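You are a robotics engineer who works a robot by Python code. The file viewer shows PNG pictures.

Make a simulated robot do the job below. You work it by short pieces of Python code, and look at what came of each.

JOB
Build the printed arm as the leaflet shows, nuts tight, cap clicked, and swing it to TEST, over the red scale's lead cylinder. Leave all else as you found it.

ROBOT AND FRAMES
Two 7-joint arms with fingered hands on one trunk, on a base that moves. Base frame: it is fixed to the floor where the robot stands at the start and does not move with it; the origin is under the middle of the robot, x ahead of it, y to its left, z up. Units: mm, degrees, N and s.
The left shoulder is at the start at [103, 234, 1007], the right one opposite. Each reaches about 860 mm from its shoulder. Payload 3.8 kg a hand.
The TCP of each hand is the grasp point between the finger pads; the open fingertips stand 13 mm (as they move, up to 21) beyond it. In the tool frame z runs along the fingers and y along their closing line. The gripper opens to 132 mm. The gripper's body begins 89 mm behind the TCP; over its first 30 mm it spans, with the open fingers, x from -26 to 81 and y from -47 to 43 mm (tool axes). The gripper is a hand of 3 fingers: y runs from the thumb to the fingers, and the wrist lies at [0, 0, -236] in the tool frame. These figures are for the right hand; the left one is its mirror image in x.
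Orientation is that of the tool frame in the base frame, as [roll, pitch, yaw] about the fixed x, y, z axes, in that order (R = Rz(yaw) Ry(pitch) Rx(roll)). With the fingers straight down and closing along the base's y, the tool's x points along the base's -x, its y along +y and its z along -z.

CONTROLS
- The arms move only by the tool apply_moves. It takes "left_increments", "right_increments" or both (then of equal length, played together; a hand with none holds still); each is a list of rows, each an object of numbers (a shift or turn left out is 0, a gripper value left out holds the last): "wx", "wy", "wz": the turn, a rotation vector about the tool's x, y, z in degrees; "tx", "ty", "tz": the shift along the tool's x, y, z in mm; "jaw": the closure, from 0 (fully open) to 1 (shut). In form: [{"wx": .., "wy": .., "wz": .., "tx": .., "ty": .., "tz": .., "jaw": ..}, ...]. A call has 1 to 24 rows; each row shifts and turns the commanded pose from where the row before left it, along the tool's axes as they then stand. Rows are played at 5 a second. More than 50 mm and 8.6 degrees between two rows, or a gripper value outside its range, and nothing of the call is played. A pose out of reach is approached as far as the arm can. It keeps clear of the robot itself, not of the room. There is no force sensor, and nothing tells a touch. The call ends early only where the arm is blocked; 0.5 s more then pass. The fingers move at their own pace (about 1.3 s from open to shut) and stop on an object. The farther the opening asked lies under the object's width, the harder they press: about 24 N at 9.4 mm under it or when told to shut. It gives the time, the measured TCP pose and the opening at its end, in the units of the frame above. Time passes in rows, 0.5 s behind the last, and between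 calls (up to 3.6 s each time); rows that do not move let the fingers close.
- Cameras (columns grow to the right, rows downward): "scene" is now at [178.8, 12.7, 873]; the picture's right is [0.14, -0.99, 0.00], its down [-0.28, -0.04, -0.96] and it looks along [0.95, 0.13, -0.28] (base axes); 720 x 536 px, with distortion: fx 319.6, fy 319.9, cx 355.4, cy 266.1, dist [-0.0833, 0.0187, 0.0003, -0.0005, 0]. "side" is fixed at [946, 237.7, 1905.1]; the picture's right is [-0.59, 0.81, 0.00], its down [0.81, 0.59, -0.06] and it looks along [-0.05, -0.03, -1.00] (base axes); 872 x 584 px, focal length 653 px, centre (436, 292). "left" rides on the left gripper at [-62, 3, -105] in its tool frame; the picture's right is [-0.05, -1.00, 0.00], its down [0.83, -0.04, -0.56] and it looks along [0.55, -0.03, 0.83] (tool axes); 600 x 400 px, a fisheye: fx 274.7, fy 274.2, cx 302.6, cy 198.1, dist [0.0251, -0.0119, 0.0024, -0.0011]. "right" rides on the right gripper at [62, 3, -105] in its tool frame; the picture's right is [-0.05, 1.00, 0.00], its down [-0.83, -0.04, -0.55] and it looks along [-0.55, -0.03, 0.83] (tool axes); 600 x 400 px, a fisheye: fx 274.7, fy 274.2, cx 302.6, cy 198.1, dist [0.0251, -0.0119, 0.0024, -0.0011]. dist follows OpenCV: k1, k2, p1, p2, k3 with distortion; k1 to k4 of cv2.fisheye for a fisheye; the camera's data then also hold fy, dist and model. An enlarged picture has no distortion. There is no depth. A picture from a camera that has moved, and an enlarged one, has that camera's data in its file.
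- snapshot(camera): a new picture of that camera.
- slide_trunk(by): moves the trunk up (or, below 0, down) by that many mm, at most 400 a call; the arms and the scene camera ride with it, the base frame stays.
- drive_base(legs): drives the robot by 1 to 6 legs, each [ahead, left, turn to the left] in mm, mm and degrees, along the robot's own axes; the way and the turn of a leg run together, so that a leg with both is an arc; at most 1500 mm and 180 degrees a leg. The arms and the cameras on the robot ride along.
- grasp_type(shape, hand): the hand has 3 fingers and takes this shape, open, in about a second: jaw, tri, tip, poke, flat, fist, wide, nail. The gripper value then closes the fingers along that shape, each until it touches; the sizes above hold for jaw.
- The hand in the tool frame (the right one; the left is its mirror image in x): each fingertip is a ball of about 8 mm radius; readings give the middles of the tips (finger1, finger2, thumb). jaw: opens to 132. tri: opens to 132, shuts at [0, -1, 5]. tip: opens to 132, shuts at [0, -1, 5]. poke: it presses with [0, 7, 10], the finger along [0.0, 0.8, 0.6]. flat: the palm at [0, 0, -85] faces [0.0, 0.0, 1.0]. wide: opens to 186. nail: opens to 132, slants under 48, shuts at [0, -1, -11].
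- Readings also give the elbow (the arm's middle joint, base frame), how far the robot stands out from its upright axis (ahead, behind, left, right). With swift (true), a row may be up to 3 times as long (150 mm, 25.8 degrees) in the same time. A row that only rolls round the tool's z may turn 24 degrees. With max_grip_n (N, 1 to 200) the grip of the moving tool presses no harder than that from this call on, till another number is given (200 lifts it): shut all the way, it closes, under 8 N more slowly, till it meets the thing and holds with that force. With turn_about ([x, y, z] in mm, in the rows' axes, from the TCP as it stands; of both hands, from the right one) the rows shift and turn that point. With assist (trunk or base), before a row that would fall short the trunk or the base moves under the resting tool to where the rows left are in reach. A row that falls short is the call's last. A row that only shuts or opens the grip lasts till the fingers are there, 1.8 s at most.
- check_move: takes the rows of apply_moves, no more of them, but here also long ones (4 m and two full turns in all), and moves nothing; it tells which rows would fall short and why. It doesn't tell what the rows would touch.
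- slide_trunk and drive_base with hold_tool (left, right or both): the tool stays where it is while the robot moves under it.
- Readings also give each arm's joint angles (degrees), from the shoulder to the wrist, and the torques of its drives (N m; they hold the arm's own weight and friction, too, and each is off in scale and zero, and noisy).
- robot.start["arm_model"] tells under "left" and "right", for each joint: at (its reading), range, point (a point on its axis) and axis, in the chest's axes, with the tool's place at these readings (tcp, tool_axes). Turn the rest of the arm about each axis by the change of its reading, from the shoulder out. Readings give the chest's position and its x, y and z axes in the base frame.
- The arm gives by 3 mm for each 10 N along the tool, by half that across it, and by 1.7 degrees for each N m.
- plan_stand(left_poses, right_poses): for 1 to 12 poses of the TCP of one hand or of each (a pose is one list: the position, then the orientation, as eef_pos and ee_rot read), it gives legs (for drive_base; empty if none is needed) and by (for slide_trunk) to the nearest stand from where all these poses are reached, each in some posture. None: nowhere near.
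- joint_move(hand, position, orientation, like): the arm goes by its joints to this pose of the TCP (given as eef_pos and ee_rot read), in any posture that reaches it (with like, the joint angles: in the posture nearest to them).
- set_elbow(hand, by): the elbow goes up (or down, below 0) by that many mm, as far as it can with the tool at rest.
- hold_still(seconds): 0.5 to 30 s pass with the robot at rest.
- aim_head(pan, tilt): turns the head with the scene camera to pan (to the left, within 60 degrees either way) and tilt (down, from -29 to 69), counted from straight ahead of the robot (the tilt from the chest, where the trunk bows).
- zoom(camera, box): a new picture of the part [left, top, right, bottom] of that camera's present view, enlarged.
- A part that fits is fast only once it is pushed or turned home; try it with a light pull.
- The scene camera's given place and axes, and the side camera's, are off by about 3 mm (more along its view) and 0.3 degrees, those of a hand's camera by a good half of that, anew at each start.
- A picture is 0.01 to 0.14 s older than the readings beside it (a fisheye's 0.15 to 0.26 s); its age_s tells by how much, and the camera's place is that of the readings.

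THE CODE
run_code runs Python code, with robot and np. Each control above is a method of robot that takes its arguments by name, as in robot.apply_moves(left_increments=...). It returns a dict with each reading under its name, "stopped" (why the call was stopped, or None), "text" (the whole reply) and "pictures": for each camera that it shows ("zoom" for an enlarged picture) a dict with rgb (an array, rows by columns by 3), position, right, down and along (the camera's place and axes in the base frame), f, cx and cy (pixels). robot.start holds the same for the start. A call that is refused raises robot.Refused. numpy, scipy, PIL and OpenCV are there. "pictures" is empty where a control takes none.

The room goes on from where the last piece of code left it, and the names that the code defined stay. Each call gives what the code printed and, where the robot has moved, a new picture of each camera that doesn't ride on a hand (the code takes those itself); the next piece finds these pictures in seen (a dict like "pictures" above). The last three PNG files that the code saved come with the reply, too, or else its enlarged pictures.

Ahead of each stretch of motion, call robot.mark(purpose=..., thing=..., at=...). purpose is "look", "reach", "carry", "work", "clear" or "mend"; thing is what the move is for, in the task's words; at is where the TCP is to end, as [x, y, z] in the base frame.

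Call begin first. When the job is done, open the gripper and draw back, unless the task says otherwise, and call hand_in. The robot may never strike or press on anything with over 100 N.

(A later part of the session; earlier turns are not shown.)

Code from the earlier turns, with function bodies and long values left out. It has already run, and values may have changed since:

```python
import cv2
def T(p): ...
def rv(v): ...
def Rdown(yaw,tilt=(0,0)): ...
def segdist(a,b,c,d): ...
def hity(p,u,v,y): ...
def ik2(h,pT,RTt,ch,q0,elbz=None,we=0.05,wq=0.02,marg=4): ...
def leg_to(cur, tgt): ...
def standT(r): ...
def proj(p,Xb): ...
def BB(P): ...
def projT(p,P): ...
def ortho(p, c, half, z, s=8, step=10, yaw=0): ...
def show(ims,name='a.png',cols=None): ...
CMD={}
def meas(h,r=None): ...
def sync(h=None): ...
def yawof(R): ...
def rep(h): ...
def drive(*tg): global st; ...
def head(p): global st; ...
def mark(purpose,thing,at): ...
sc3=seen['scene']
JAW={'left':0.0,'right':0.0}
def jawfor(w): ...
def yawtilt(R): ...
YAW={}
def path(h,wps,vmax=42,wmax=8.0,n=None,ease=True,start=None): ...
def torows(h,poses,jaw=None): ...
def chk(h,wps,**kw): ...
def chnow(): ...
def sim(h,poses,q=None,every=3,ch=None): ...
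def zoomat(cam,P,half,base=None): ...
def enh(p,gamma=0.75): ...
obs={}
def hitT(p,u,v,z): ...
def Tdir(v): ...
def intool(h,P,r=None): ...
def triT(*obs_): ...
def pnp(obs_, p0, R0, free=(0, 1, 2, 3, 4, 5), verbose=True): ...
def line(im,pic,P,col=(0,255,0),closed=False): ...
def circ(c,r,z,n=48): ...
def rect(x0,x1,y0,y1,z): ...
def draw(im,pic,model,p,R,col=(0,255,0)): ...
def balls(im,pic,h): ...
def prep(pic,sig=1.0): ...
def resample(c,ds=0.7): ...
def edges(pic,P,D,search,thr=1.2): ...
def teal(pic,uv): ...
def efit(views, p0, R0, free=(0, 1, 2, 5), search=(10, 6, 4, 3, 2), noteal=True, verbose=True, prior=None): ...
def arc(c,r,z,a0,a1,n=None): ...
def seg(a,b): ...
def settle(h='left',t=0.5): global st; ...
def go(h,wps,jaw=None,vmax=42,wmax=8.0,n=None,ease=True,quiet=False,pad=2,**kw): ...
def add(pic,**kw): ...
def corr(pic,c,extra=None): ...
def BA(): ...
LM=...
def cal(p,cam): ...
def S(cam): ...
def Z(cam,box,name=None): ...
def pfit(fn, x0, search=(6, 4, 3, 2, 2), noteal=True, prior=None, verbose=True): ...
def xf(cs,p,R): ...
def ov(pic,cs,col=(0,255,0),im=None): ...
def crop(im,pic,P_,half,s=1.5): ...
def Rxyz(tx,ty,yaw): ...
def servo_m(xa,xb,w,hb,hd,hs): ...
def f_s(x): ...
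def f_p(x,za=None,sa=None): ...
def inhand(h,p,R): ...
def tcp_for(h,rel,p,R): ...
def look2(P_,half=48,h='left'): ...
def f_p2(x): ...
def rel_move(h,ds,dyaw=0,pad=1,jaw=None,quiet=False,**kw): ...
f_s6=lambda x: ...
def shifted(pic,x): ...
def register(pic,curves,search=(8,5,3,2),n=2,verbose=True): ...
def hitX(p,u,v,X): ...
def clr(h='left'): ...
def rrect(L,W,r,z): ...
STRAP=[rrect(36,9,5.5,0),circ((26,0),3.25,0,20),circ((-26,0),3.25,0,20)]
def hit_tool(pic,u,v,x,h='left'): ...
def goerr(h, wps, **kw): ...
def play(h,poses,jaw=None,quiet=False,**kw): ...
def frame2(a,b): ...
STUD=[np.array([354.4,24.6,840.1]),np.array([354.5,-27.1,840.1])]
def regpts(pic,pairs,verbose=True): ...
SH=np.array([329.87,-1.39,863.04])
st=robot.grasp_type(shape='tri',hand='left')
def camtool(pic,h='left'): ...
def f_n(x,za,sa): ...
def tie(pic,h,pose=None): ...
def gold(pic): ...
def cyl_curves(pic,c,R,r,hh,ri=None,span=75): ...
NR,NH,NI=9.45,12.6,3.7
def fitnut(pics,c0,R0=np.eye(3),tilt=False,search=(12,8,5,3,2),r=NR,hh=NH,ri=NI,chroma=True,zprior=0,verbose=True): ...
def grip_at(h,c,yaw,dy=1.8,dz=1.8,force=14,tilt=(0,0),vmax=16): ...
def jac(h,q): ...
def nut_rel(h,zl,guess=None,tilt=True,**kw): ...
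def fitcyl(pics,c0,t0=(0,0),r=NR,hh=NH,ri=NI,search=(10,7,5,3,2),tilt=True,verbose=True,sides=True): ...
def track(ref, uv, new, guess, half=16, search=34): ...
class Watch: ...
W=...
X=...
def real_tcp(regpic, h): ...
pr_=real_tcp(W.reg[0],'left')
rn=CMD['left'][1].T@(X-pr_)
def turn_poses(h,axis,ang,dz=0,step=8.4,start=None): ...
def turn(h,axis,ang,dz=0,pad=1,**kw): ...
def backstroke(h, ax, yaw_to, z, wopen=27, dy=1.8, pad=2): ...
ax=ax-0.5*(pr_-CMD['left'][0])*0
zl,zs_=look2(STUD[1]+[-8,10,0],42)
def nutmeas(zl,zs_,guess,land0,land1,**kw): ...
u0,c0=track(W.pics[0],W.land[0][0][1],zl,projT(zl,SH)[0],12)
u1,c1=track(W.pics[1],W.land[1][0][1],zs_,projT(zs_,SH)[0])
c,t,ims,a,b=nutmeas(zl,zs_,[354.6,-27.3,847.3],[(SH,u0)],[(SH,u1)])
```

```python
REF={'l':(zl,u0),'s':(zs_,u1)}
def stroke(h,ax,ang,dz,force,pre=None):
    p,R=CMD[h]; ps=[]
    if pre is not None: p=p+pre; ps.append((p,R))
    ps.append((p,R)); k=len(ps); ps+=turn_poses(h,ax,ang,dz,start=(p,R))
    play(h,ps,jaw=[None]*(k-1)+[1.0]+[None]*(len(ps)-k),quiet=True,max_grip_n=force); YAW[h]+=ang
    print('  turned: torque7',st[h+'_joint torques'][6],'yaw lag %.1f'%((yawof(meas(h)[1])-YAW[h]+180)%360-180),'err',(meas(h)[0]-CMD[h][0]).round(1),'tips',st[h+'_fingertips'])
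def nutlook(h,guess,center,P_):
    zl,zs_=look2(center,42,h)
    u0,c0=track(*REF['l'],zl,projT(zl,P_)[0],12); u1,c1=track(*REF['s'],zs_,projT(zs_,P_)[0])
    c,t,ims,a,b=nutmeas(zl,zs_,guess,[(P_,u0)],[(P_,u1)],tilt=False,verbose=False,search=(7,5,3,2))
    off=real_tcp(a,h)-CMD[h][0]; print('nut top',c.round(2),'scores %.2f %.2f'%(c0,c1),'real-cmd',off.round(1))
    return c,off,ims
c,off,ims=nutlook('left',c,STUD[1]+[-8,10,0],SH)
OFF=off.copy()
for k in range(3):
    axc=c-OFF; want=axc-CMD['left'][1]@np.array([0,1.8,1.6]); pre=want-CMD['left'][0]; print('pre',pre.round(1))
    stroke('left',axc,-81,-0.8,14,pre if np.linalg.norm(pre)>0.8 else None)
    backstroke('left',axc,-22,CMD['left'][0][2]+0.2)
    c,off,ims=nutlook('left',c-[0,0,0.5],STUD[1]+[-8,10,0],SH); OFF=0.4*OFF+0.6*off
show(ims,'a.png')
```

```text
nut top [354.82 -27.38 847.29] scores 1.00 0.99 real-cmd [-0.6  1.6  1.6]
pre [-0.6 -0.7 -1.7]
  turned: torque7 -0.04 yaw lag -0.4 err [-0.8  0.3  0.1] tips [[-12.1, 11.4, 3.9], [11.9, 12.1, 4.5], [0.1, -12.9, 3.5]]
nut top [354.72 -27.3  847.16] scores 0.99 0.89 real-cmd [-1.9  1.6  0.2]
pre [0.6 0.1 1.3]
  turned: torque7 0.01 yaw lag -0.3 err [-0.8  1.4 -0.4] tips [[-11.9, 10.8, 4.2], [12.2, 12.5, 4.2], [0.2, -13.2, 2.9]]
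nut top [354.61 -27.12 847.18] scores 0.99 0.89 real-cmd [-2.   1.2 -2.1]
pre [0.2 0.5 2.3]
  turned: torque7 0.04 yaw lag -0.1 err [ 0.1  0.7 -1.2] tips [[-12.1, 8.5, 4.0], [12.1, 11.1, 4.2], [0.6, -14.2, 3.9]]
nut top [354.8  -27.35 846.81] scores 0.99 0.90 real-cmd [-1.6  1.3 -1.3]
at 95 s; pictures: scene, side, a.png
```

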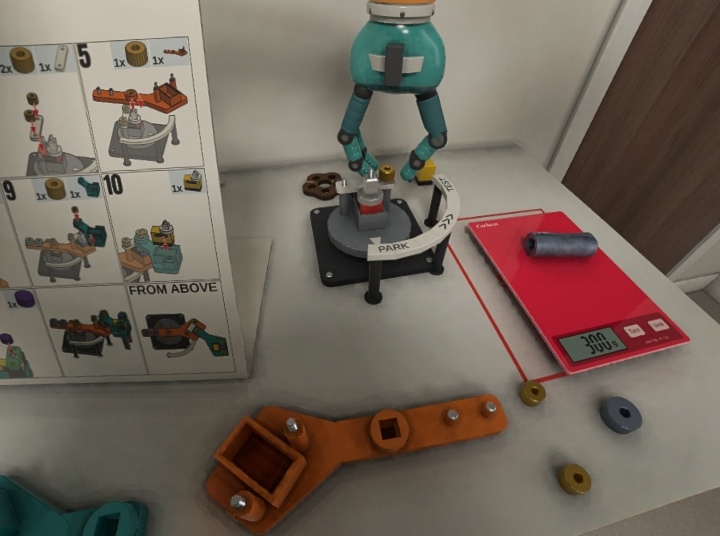

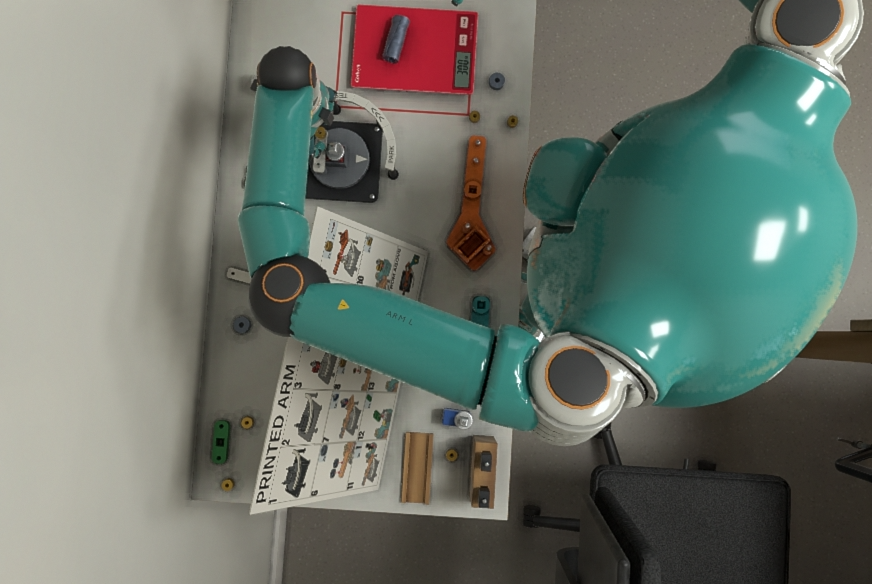

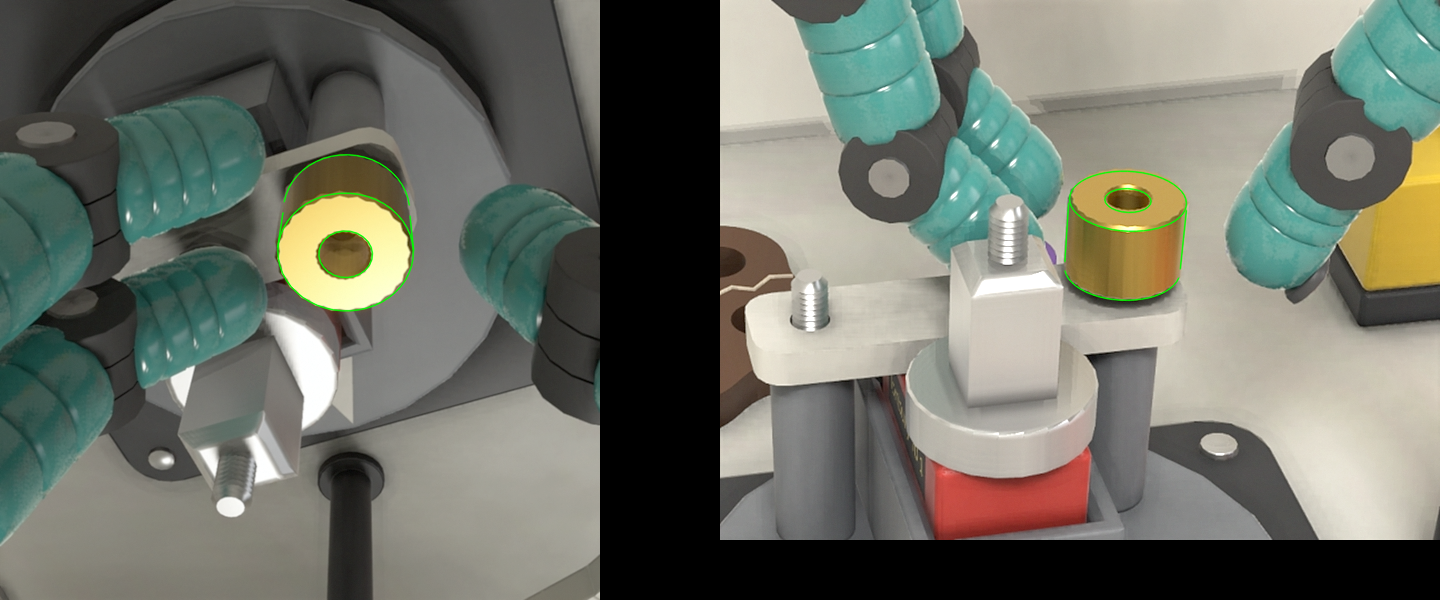

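```python
za,zb_=obs['strap_in']
za=regpts(za,[(SH,(425,408))]); zb_=regpts(zb_,[(SH,(387,152))])
print(triT((za,(245,177)),(zb_,(496,190))),triT((za,(232,502)),(zb_,(199,222))))
ps,Rs=efit([(za,STRAP[:1]),(zb_,[seg((-30,-9,0),(-12,-9,0)),seg((12,-9,0),(30,-9,0)),seg((-30,9,0),(-12,9,0)),seg((15,9,0),(30,9,0)),arc((26,0),3.25,0,180,360),arc((-26,0),3.25,0,180,360)])],[354.4,-1.3,831.5],rv([0,0,-90]),search=(6,4,3,2))
s7=zoomat('scene',[354.5,-27,838],16)
show([ov(zb_,xf(STRAP,ps,Rs)),enh(s7)],'a.png')
```

```text
reg [ 1.62 -1.23] [ 0. -0.]
reg [0.48 0.58] [0. 0.]
(array([354.83, -27.64, 839.28]), array([0.07, 0.07])) (array([354.33,  24.11, 839.31]), array([0.22, 0.22]))
fit [354.11  -1.42 831.08] yaw -90.66 tilt [0. 0.] n 358 / 383 med 0.35
at 95 s; pictures: a.png
```

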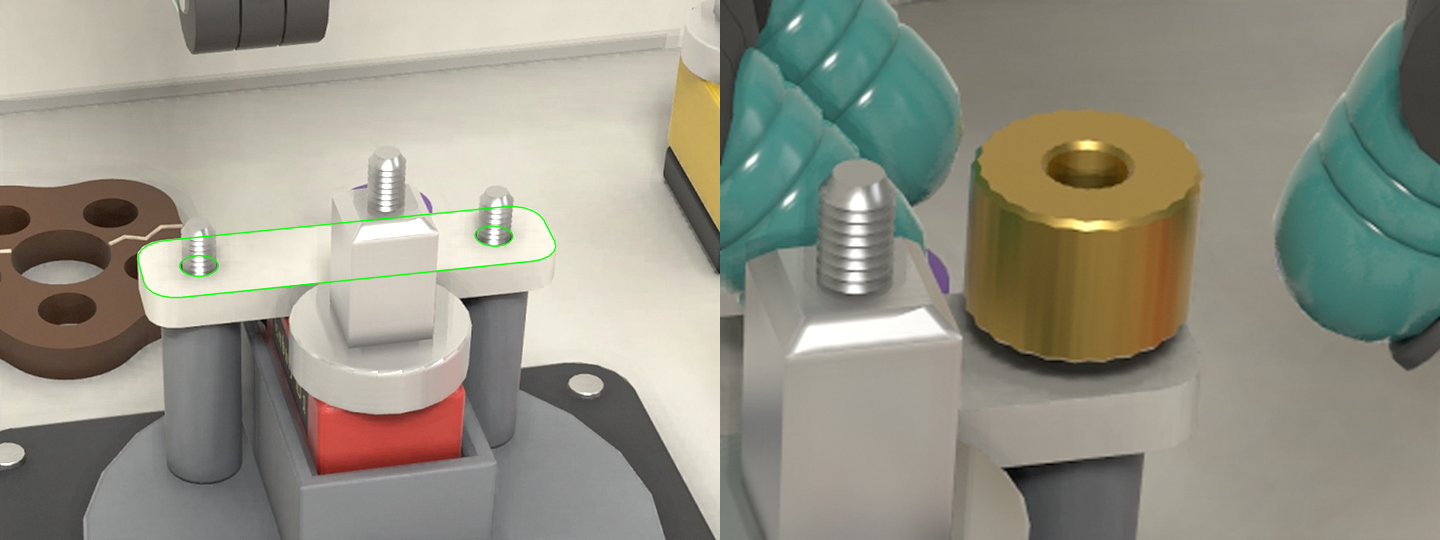

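```python
def roll_rows(h,ang):
    n=int(np.ceil(abs(ang)/23.5)); return [dict(wz=float(-ang/n)) for _ in range(n)]   # ang: ccw from above
def raw(h,rows,**kw):
    global st
    p,R=CMD[h]
    for i in range(0,len(rows),24):
        st=robot.apply_moves(**{h+'_increments':rows[i:i+24]},**kw)
        ex=[e for e in st['text'].split('head pan')[1].split('\n')[1:] if e.strip()]
        for r_ in rows[i:i+24]:
            p=p+R@np.array([r_.get(k,0) for k in ('tx','ty','tz')]); R=R@rv([r_.get(k,0) for k in ('wx','wy','wz')]); YAW[h]-=r_.get('wz',0)
            if 'jaw' in r_: JAW[h]=r_['jaw']
        CMD[h]=(p,R)
        if st['stopped'] or ex: print('!!',st['stopped'],ex); rep(h); raise RuntimeError('stopped')
def shift_row(h,d):
    t=CMD[h][1].T@np.asarray(d,float); return dict(tx=float(t[0]),ty=float(t[1]),tz=float(t[2]))
def cycles(h,n,ang,force,pre=None,wopen=26):
    rows=[] if pre is None else [shift_row(h,pre)]
    for i in range(n): rows+=[dict(jaw=1.0)]+roll_rows(h,-ang)+[dict(jaw=jawfor(wopen))]+roll_rows(h,ang)
    raw(h,rows+[dict(tz=0.0)],max_grip_n=force)
def scene_z(P_,ref):
    z=zoomat('scene',[354.5,-27,838],16); u,c0=track(ref[0],ref[1],z,projT(z,SH)[0],24,30); v,c1=track(ref[0],ref[2],z,u+np.array(ref[2])-ref[1],40,45)
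    return z,((v-u)-(np.array(ref[2])-ref[1]))[1]/(12.7*0.86),c0,c1
SREF=(s7,np.array([143,172.]),np.array([368,165.]))
def recenter(h,c,OFF,dy=0.5,dz=1.6):
    return c-OFF-CMD[h][1]@np.array([0,dy,dz])-CMD[h][0]
for k in range(2):
    pre=recenter('left',c,OFF); t0=st['time']
    cycles('left',2,82,14,pre if np.linalg.norm(pre)>0.9 else None)
    c,off,ims=nutlook('left',c-[0,0,0.5],STUD[1]+[-8,10,0],SH); OFF=0.5*OFF+0.5*off
    print('pre',pre.round(1),'dt',round(st['time']-t0,1),'down %.2f %.2f %.2f'%scene_z(None,SREF)[1:])
show(ims,'a.png')
```

```text
nut top [354.86 -27.44 846.42] scores 0.98 0.97 real-cmd [ 0.5  1.  -1.5]
pre [0.6 1.  0.4] dt 8.3 down 0.44 0.89 0.99
nut top [354.91 -27.4  845.91] scores 0.98 0.90 real-cmd [ 0.3  2.6 -0.8]
pre [-1.   0.1 -0.2] dt 8.2 down 0.93 0.96 0.99
at 111 s; pictures: scene, side, a.png
```

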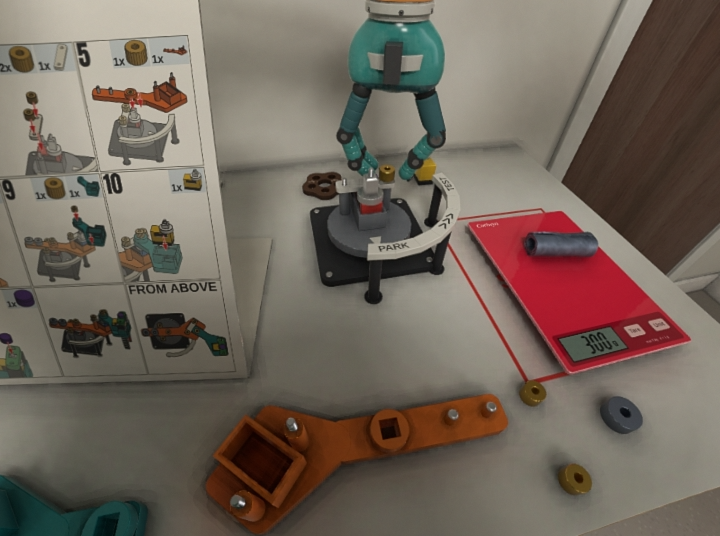

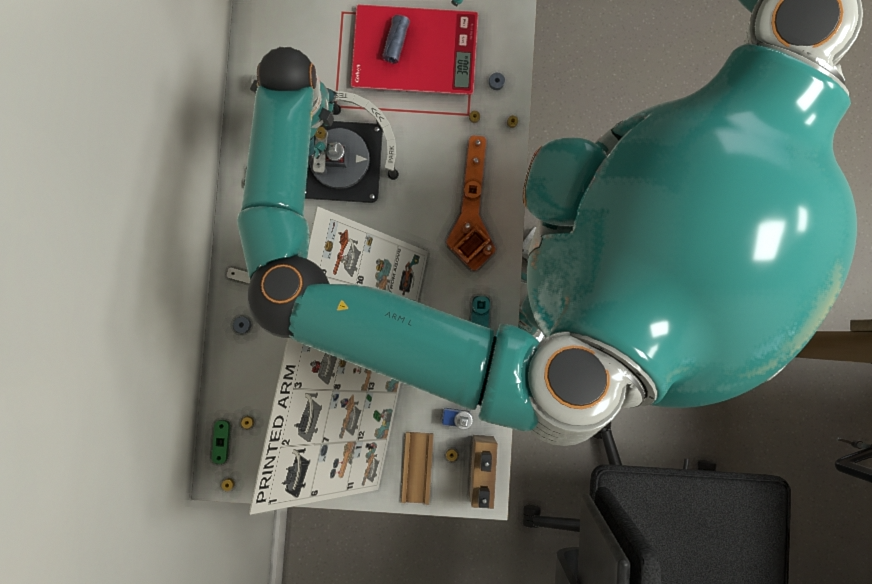

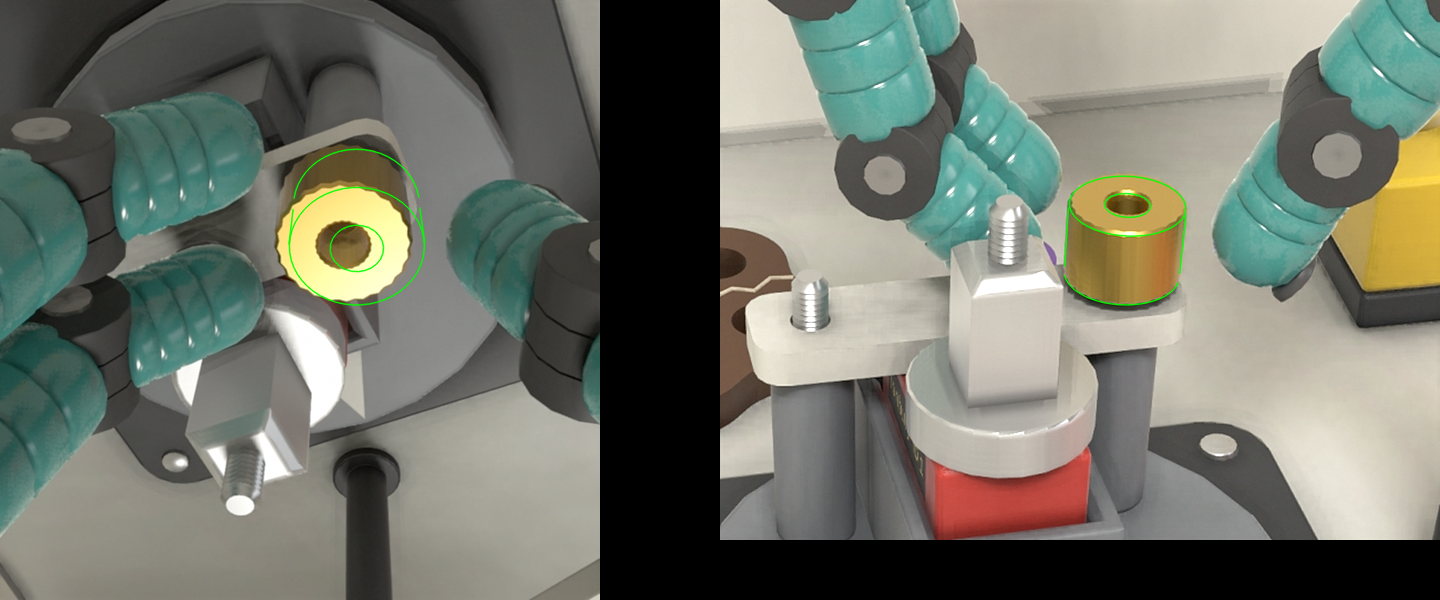

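```python
def cycles(h,n,ang,force,pre=None,wopen=26):
    rows=[] if pre is None else [shift_row(h,pre)]
    for i in range(n): rows+=[dict(jaw=1.0)]+roll_rows(h,-ang)+[dict(jaw=jawfor(wopen))]+roll_rows(h,ang)
    raw(h,rows+[dict(tz=0.0)]*3,max_grip_n=force)
OFF=np.array([-0.8,1.2,-1.0])
for k in range(3):
    pre=recenter('left',c,OFF)
    cycles('left',2,82,14,pre if np.linalg.norm(pre)>0.9 else None)
    c,off,ims=nutlook('left',c-[0,0,0.45],STUD[1]+[-8,10,0],SH); OFF=0.5*OFF+0.5*off
    print('pre',pre.round(1),'down %.2f %.2f %.2f'%scene_z(None,SREF)[1:])
show([ims[0],enh(scene_z(None,SREF)[0])],'a.png')
```

```text
nut top [354.98 -27.55 845.44] scores 0.99 0.91 real-cmd [-0.  -0.3 -0.3]
pre [ 0.3  0.  -0.8] down 1.43 0.92 0.99
nut top [354.63 -27.31 845.24] scores 0.99 0.93 real-cmd [-3.   0.3 -1.5]
pre [-0.   0.6 -1.7] down 1.73 0.91 0.99
nut top [354.83 -27.37 844.76] scores 0.99 0.92 real-cmd [-1.1 -0.3 -1.5]
pre [0.9 0.3 0.2] down 2.10 0.92 0.98
at 136 s; pictures: scene, side, a.png
```

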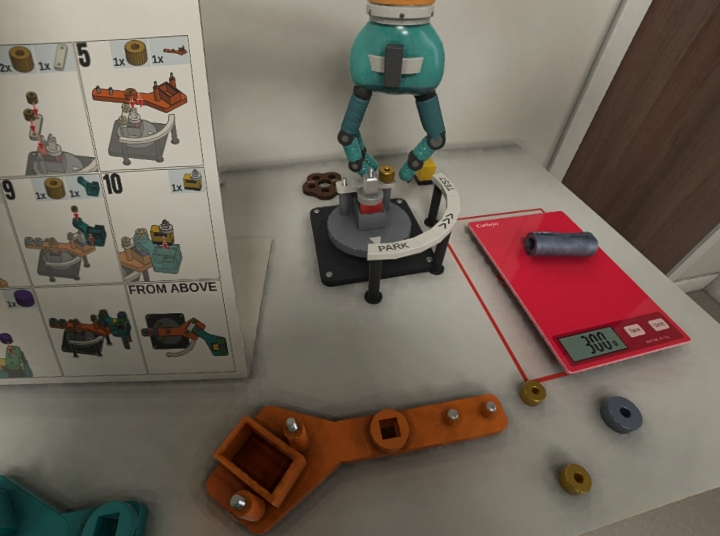

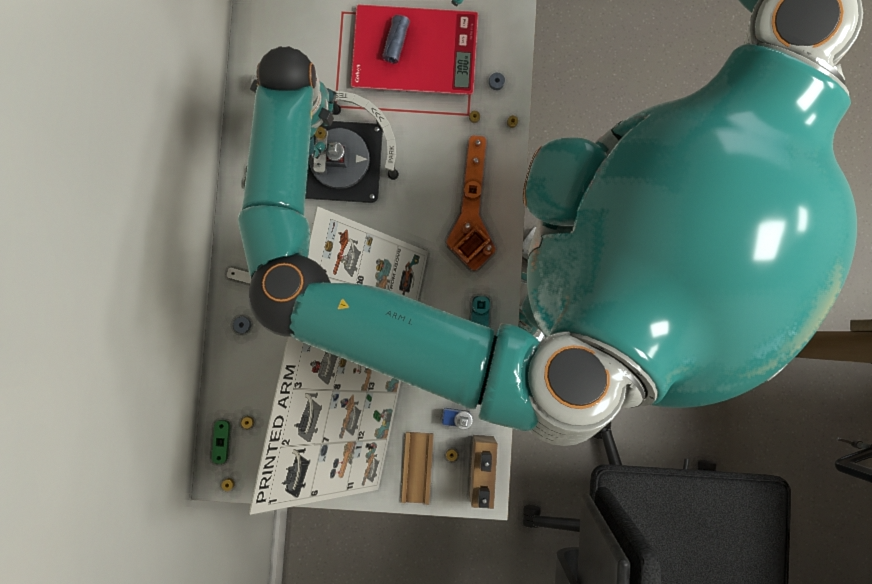

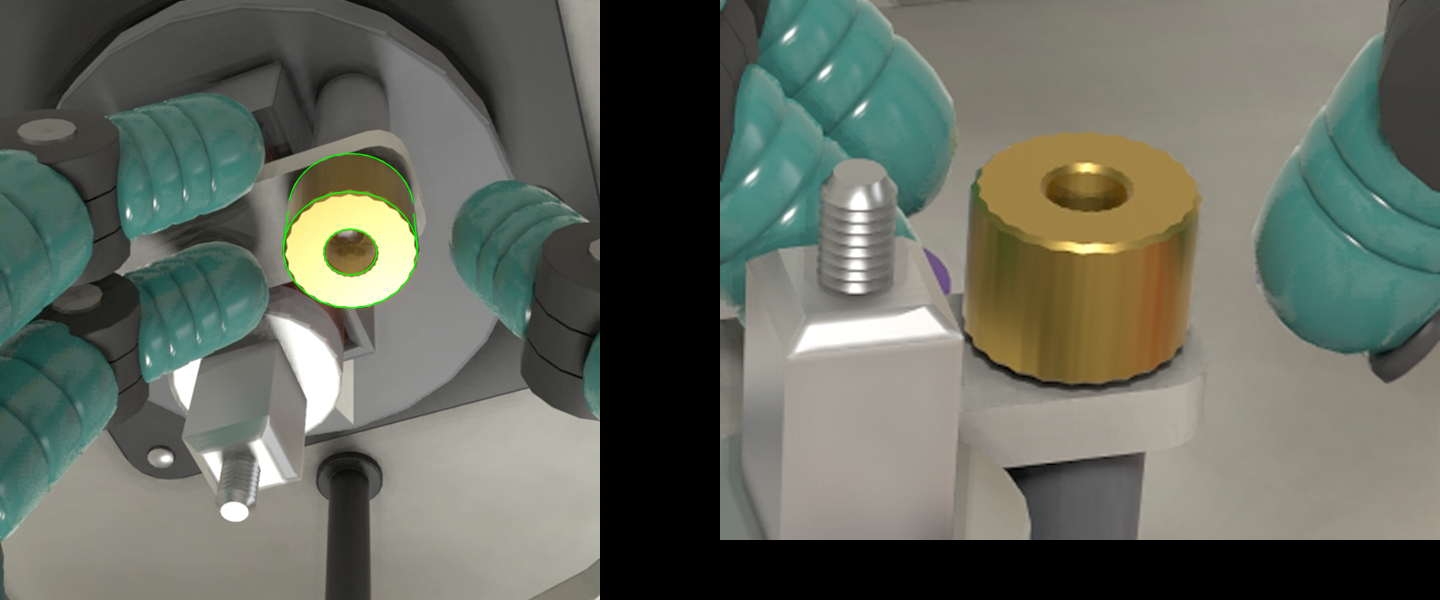

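```python
def tight_stroke(h,ang,force,pre=None,back=True,wopen=26):
    rows=[] if pre is None else [shift_row(h,pre)]
    n=int(np.ceil(ang/14))
    raw(h,rows+[dict(jaw=1.0)]+[dict(wz=ang/n) for _ in range(n)],max_grip_n=force)
    tq=st[h+'_joint torques'][6]; lag=(yawof(meas(h)[1])-YAW[h]+180)%360-180
    print('  torque7',tq,'lag %.1f'%lag,'tips',st[h+'_fingertips'],'err',(meas(h)[0]-CMD[h][0]).round(1))
    if back: raw(h,[dict(jaw=jawfor(wopen))]+roll_rows(h,ang)+[dict(tz=0.0)]*3)
    return tq
cycles('left',2,82,14,recenter('left',c,OFF))
c,off,ims=nutlook('left',c-[0,0,0.45],STUD[1]+[-8,10,0],SH); OFF=0.5*OFF+0.5*off; d0=scene_z(None,SREF)[1]; print('down',d0)
for k in range(3):
    pre=recenter('left',c,OFF); tq=tight_stroke('left',80,24,pre if np.linalg.norm(pre)>0.9 else None)
    c,off,ims=nutlook('left',c-[0,0,0.2],STUD[1]+[-8,10,0],SH); OFF=0.5*OFF+0.5*off; d1=scene_z(None,SREF)[1]; print('down',d1)
    if d1-d0<0.08 or abs(tq)>0.15: break
    d0=d1
show([ims[0],enh(scene_z(None,SREF)[0])],'a.png')
```

```text
nut top [354.9  -27.46 844.37] scores 0.98 0.92 real-cmd [-1.3 -0.  -0.2]
down 2.5745632092478163
  torque7 0.01 lag 0.0 tips [[-11.8, 8.8, 4.8], [12.1, 9.1, 4.4], [-0.4, -15.0, 2.7]] err [-1.2  0.8 -1.4]
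nut top [354.89 -27.4  844.24] scores 0.98 0.82 real-cmd [7.7 1.5 0.6]
down 2.6857665201215557
  torque7 -0.16 lag 0.8 tips [[-12.0, -8.2, 0.7], [12.0, 20.8, 3.4], [0.4, -4.1, 0.9]] err [-3.5  7.6 -1.1]
nut top [354.91 -27.18 844.23] scores 0.99 0.87 real-cmd [8.7 2.3 0.6]
down 1.0367699417343095
at 156 s; pictures: scene, side, a.png
```

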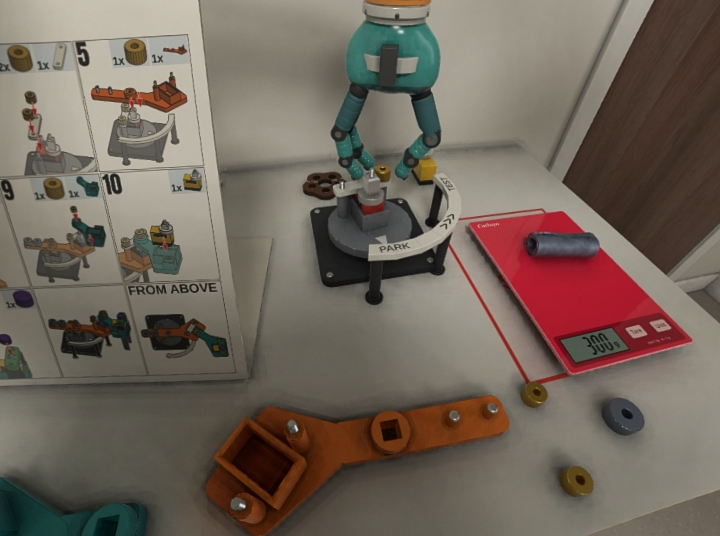

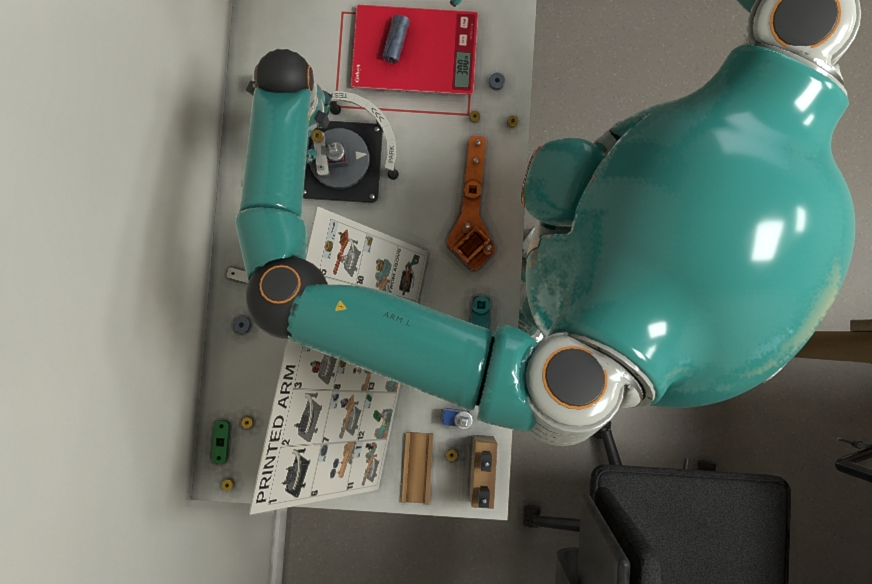

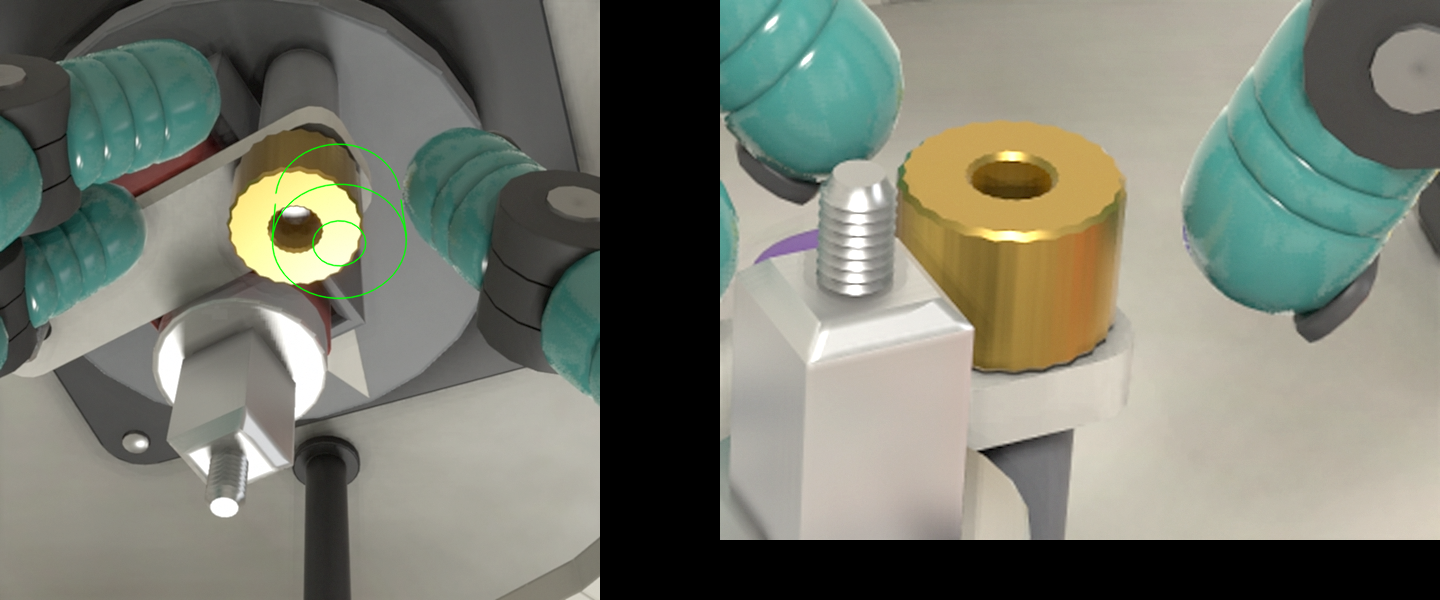

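```python
rep('left'); print(st['text'][-520:]); print(standT(st), T(st['chest position']))
sc=S('scene'); print(T(sc['raw']['position']), T(sc3['position']))
sd=S('side'); z=zoomat('side',[300,0,800],75); 
pt_=hitT(zl,0,0,790)
zl,zs_=look2([325,0,830],60)
show([enh(zl),enh(zs_)],'a.png')
```

```text
left p [365.1 -24.6 844.9] yaw -22.5 zax [ 0.03  0.   -1.  ] err [13.5  4.  -1. ] [ 0.1 -1.4 -0.5] w 28.2 t 156.4 stopped None
   q [87.1, 37.5, -86.2, 76.5, -91.6, 73.6, -25.4] elb [ 313.  257. 1166.] tips [[-12.3, 19.2, 4.3], [11.9, 29.8, 7.1], [-0.1, -22.3, 4.1]]
_joint angles: [84.2, 58.3, -43.1, 109.8, 100.3, -113.2, -18.4]
right_joint torques: [14.59, 5.27, 5.36, 1.71, 0.08, -0.24, 0.13]
right_elbow: [259.4, 101.5, 1214.6]
left joints allow a turn about the tool's z of: [140.0, -190.0]
trunk travel left (down, up): [-480.0, 2.0]
robot x, y, heading: [674.6, 403.1, -87.7]
stands out: [610.0, 280.0, 398.0, 498.0]
chest position: [675.9, 419.2, 1181.1]
chest axes: [[0.0423, -0.9904, -0.1314], [0.9991, 0.0429, -0.0013], [0.0069, -0.1312, 0.9913]]
head pan, tilt: [18.4, 46.5]
[-142.1   145.07  -29.99] [-155.02  154.77 1181.1 ]
[  31.4    77.07 1041.  ] [  29.5   76.5 1040.9]
at 156 s; pictures: a.png
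```

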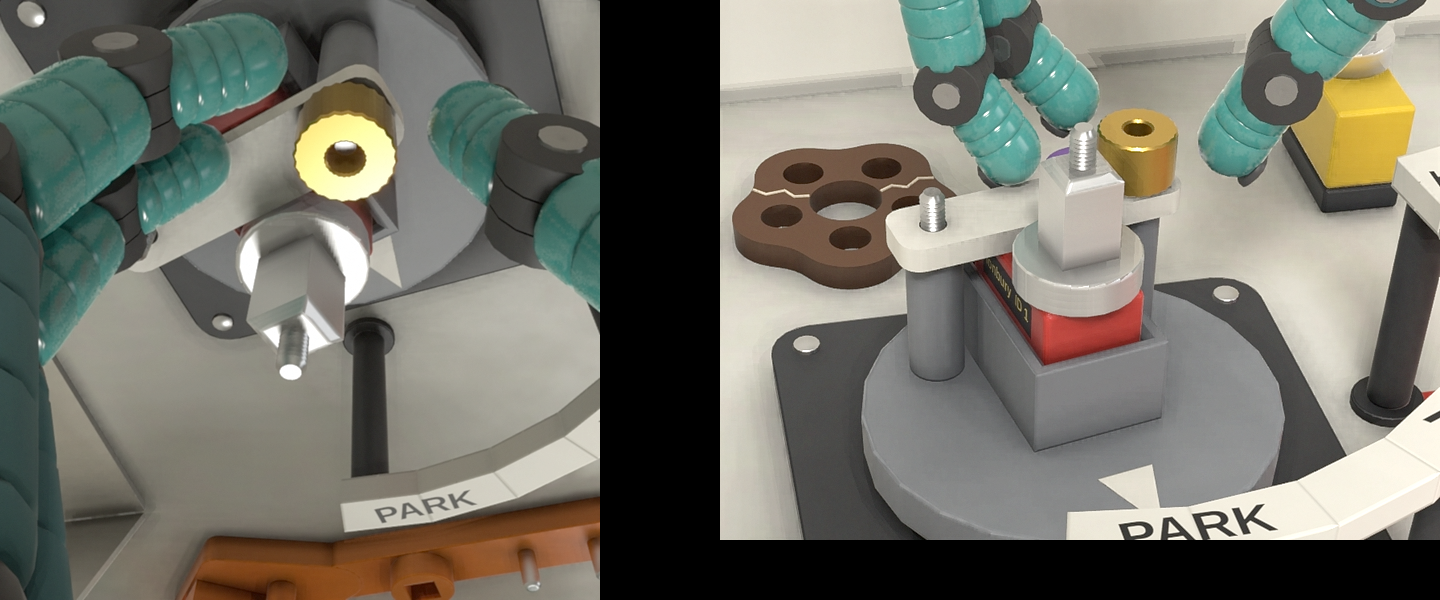

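```python
print(st['left_joint torques'])
mark('mend','nut',[364,-25,850])
rel_move('left',[(5,1.5,0),(5,1.5,0),(2,0.5,1),(0,0,3),(0,0,2)],pad=2); print(st['left_joint torques'])
zl,zs_=look2([335,0,830],50)
show([enh(zl),enh(zs_)],'a.png')
```

```text
[9.11, -4.92, 10.15, 10.6, 4.02, -0.5, 0.82]
left p [362.7 -25.2 850.2] yaw -21.7 zax [ 0.   -0.01 -1.  ] err [-0.9 -0.1 -1.7] [-0.3 -0.1  0.3] w 25.4 t 158.4 stopped None
   q [87.1, 37.9, -85.5, 75.7, -89.8, 74.1, -26.3] elb [ 308.  259. 1166.] tips [[-12.3, 19.2, 4.3], [12.5, 15.5, 4.1], [-0.1, -22.3, 4.1]]
[11.58, 3.2, 7.24, 0.08, -0.09, 0.01, -0.02]
at 158 s; pictures: scene, side, a.png
```

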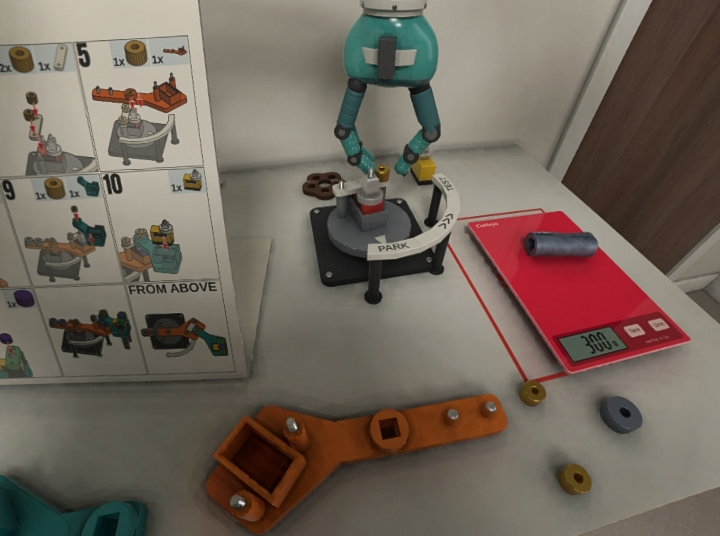

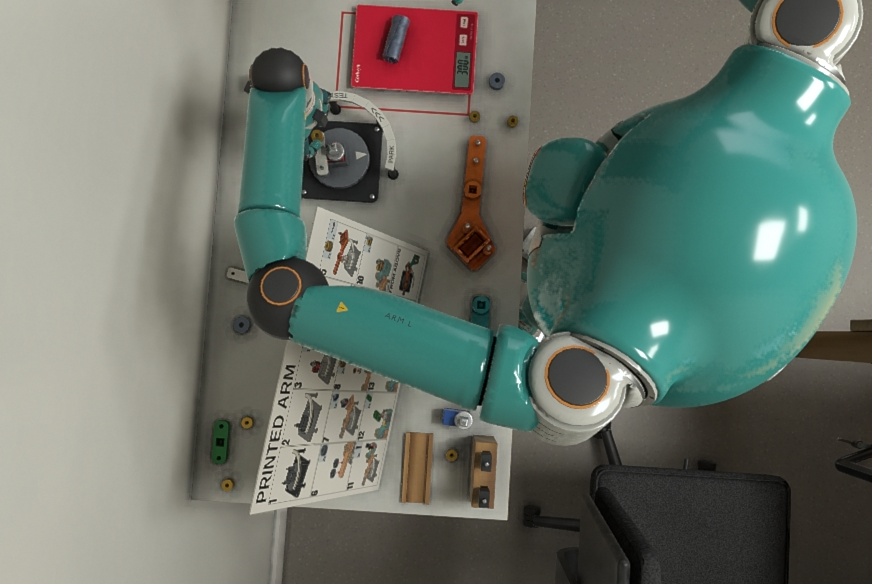

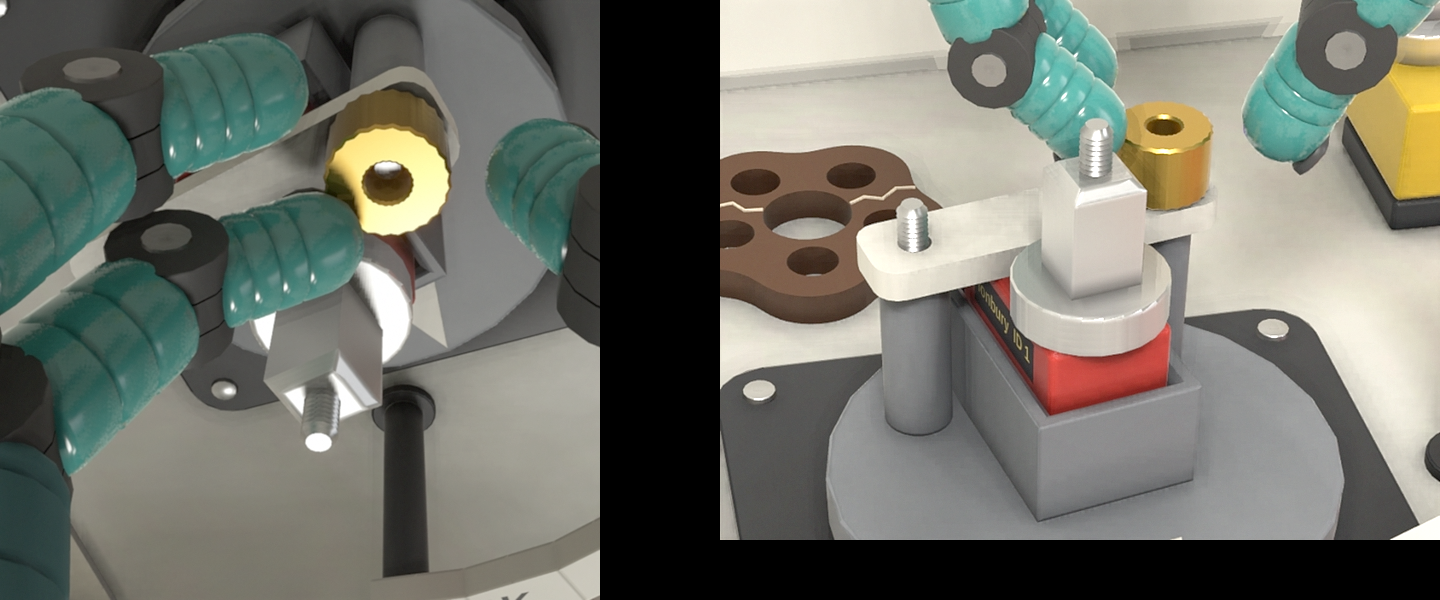

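```python
CT=np.array([330.1,-1.4,0.])
def TT(P_,a): return (np.asarray(P_,float)-CT)@rv([0,0,a]).T+CT
SCR={'BL':np.array([390.0,58.9,771.4]),'BR':np.array([390.5,-61.4,771.3])}
print(LM['scBL'],LM['scBR'])
zl_=regpts(zl,[(SH,(318,441))]); zs2=regpts(zs_,[(SH,(377,123))])
s0,e=triT((zl_,(387,181)),(zs2,(444,127))); print('nut',s0,e)
sb=hitT(zs2,192,203,839.4); print('stud',sb)
for p_,q_ in ((s0,[354.8,-27.4]),(sb,[354.3,24.3])): print(np.degrees(np.arctan2(*(p_[:2]-CT[:2])[::-1])-np.arctan2(*(np.array(q_)-CT[:2])[::-1])))
print('thumb nail',hit_tool(zs_,580,173,5),hit_tool(zs_,555,161,0),'finger nail',hit_tool(zs_,338,160,17))
```

```text
[389.87  58.79 771.64] [390.5  -61.4  771.38]
reg [-0.13  0.49] [-0. -0.]
reg [0.48 0.6 ] [0. 0.]
nut [359.25 -22.51 843.61] [0.01 0.01]
stud [348.75  28.78 839.4 ]
10.5551316357349
11.556374253051807
thumb nail [  5.   -25.17  12.61] [  0.   -20.02  13.47] finger nail [17.   20.43  7.58]
at 158 s; pictures: none, as the robot has not moved
```

```python
mark('work','nut',[359,-22.5,847])
ANG=11.0
off=real_tcp(zl_,'left')-CMD['left'][0]; print('real-cmd',off)
c=s0.copy(); t=c-off-Rdown(-18)@np.array([0,0.8,0])+[0,0,3.0]
poses,y=path('left',[(t+[0,0,3],-18,(0,0)),(t,-18)],n=2); YAW['left']=y
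play('left',poses+[poses[-1]]*4,jaw=[jawfor(26),None,None,1.0,None,None],max_grip_n=24)
def nutphase(h,guess=None):
    z=zoomat(h,meas(h)[0]+[0,0,-3],16); zt=tie(z,h,CMD[h]); p,R=CMD[h]
    return z,zt
def ring(zt,c,R,r0=7.5,r1=11):
    a=np.radians(np.arange(0,360,0.5)); rr=np.linspace(r0,r1,30)
    P_=np.stack([np.outer(rr,np.cos(a)),np.outer(rr,np.sin(a)),np.zeros((30,len(a)))],-1).reshape(-1,3)@R.T+c
    uv=projT(zt,P_).reshape(30,len(a),2).astype(np.float32); return cv2.remap(enh(zt),uv[...,0],uv[...,1],cv2.INTER_LINEAR)
ims=[]; 
def tq(h='left'): print('  torques',st[h+'_joint torques'],'lag %.1f'%((yawof(meas(h)[1])-YAW[h]+180)%360-180),'err',(meas(h)[0]-CMD[h][0]).round(1),st[h+'_fingertips'])
tq(); ims.append(enh(nutphase('left')[0]))
for k in range(2):
    raw('left',[dict(wz=7.0)]*3+[dict(tz=0.0)]*2); tq(); ims.append(enh(nutphase('left')[0]))
show(ims,'a.png')
```

```text
real-cmd [-1.53  1.27 -0.21]
left p [359.2 -25.  845.7] yaw -18.2 zax [ 0. -0. -1.] err [-1.4 -0.5 -1.1] [-0.2 -0.2 -0.2] w 10.3 t 160.9 stopped None
   q [86.7, 37.7, -85.8, 76.5, -90.4, 73.6, -21.9] elb [ 310.  260. 1165.] tips [[-12.0, 12.2, 4.8], [12.2, 11.5, 4.4], [0.1, -11.6, 3.8]]
  torques [12.15, 4.17, 7.41, -0.13, -0.1, 0.28, 0.05] lag -0.2 err [-1.4 -0.5 -1.1] [[-12.0, 12.2, 4.8], [12.2, 11.5, 4.4], [0.1, -11.6, 3.8]]
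  torques [12.41, 4.54, 7.72, -1.18, -0.54, 0.05, -0.02] lag 0.2 err [-1.7 -0.4 -1.5] [[-11.6, 11.2, 3.4], [12.2, 12.8, 4.5], [0.1, -11.9, 3.5]]
  torques [12.63, 4.82, 7.86, -2.03, -0.87, -0.19, -0.03] lag 0.2 err [-2.5  0.6 -1.8] [[-11.6, 11.2, 3.4], [12.2, 12.8, 4.5], [0.1, -11.9, 3.5]]
at 163 s; pictures: scene, side, a.png
```

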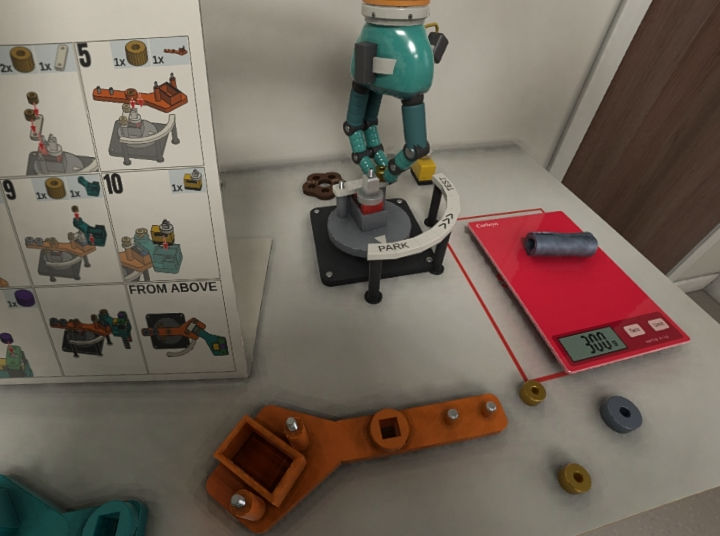

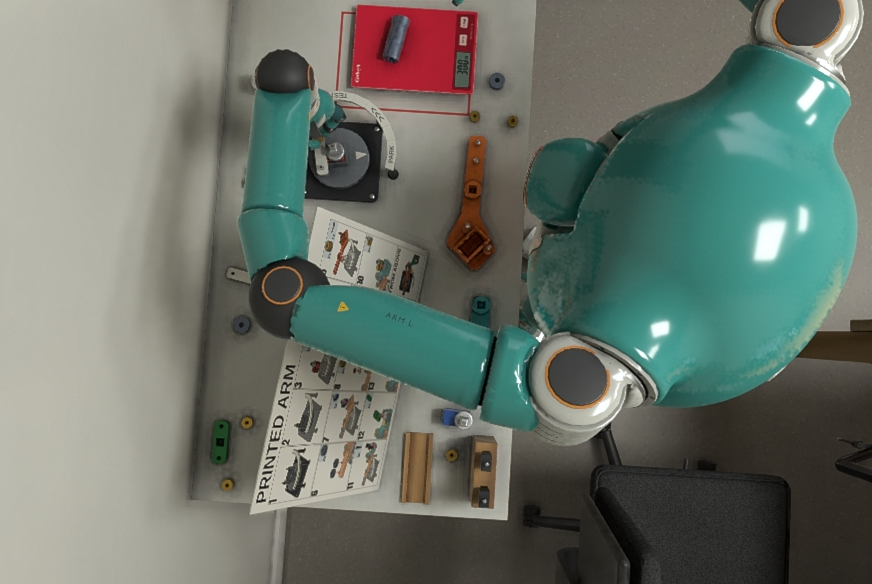

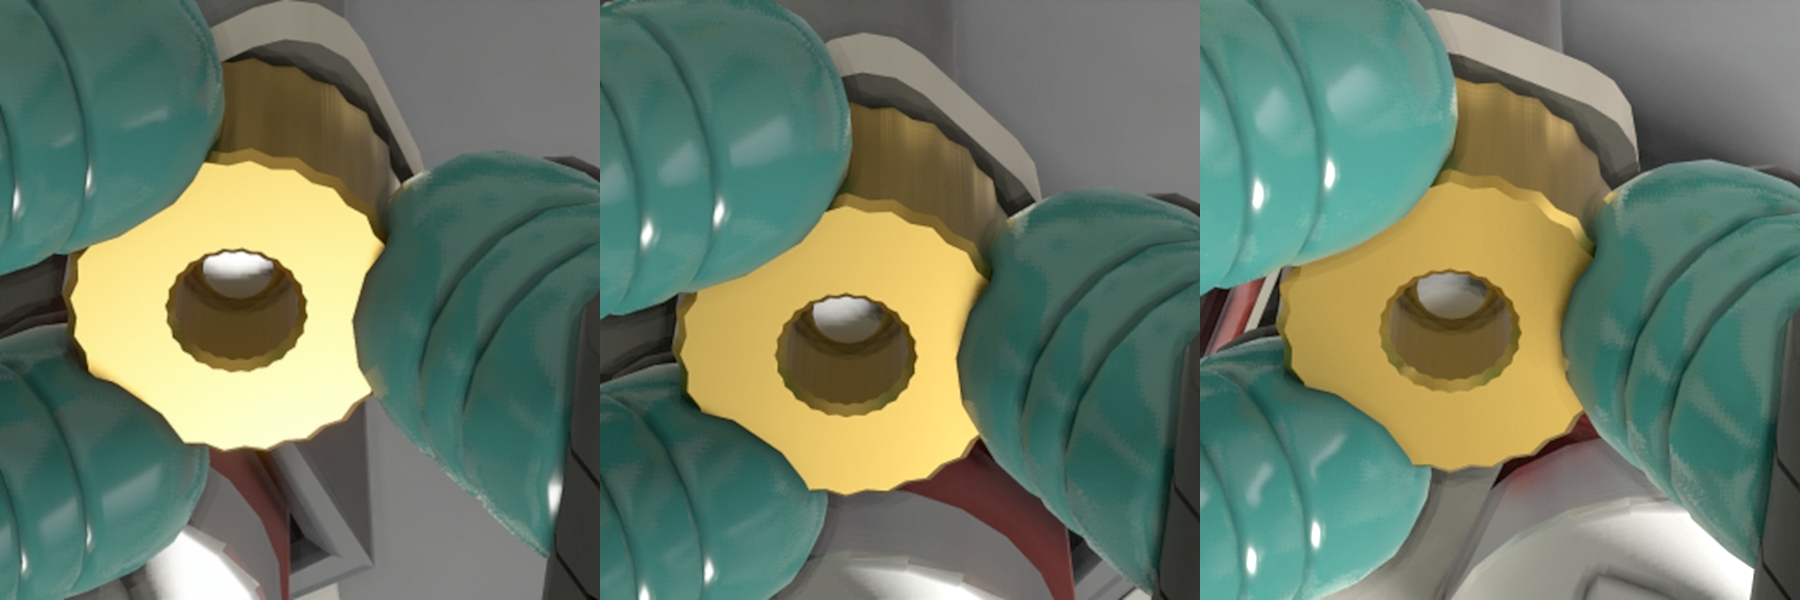

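```python
def guard(h,lim=5.0):
    e=meas(h)[0]-CMD[h][0]
    if np.linalg.norm(e[:2])>lim or abs(e[2])>lim+1: rep(h); raise RuntimeError('deflected')
def back_and_turn(h,back,ang,force,lift=3.0,wopen=26,pre=None,step=14):
    pre=np.zeros(3) if pre is None else np.asarray(pre,float)
    raw(h,[dict(jaw=jawfor(wopen)),shift_row(h,[0,0,lift])]+roll_rows(h,back))
    guard(h); n=int(np.ceil(ang/step))
    raw(h,[shift_row(h,pre+[0,0,-lift]),dict(jaw=1.0)]+[dict(wz=ang/n) for _ in range(n)],max_grip_n=force); tq(h)
    return st[h+'_joint torques'][6]
raw('left',[dict(wz=10.5)]*3); tq()
for k in range(4):
    if st['left_joint torques'][6]<-0.13: break
    guard('left'); back_and_turn('left',76,76,24,pre=[-0.7,0.2,0.6] if k==0 else None)
show([enh(nutphase('left')[0]),enh(zoomat('scene',[345,-10,835],35))],'a.png')
```

```text
torques [13.24, 4.77, 9.43, -2.16, -1.1, -0.77, -0.01] lag 0.1 err [-2.7  2.1 -1.4] [[-11.6, 11.2, 3.4], [12.2, 12.8, 4.5], [-0.2, -11.6, 4.3]]
  torques [12.52, 4.04, 8.63, -0.78, -0.62, -0.61, -0.14] lag 0.0 err [-2.4  2.1 -2. ] [[-12.0, 11.1, 4.0], [11.8, 10.8, 4.5], [0.1, -12.1, 4.0]]
at 169 s; pictures: scene, side, a.png
```

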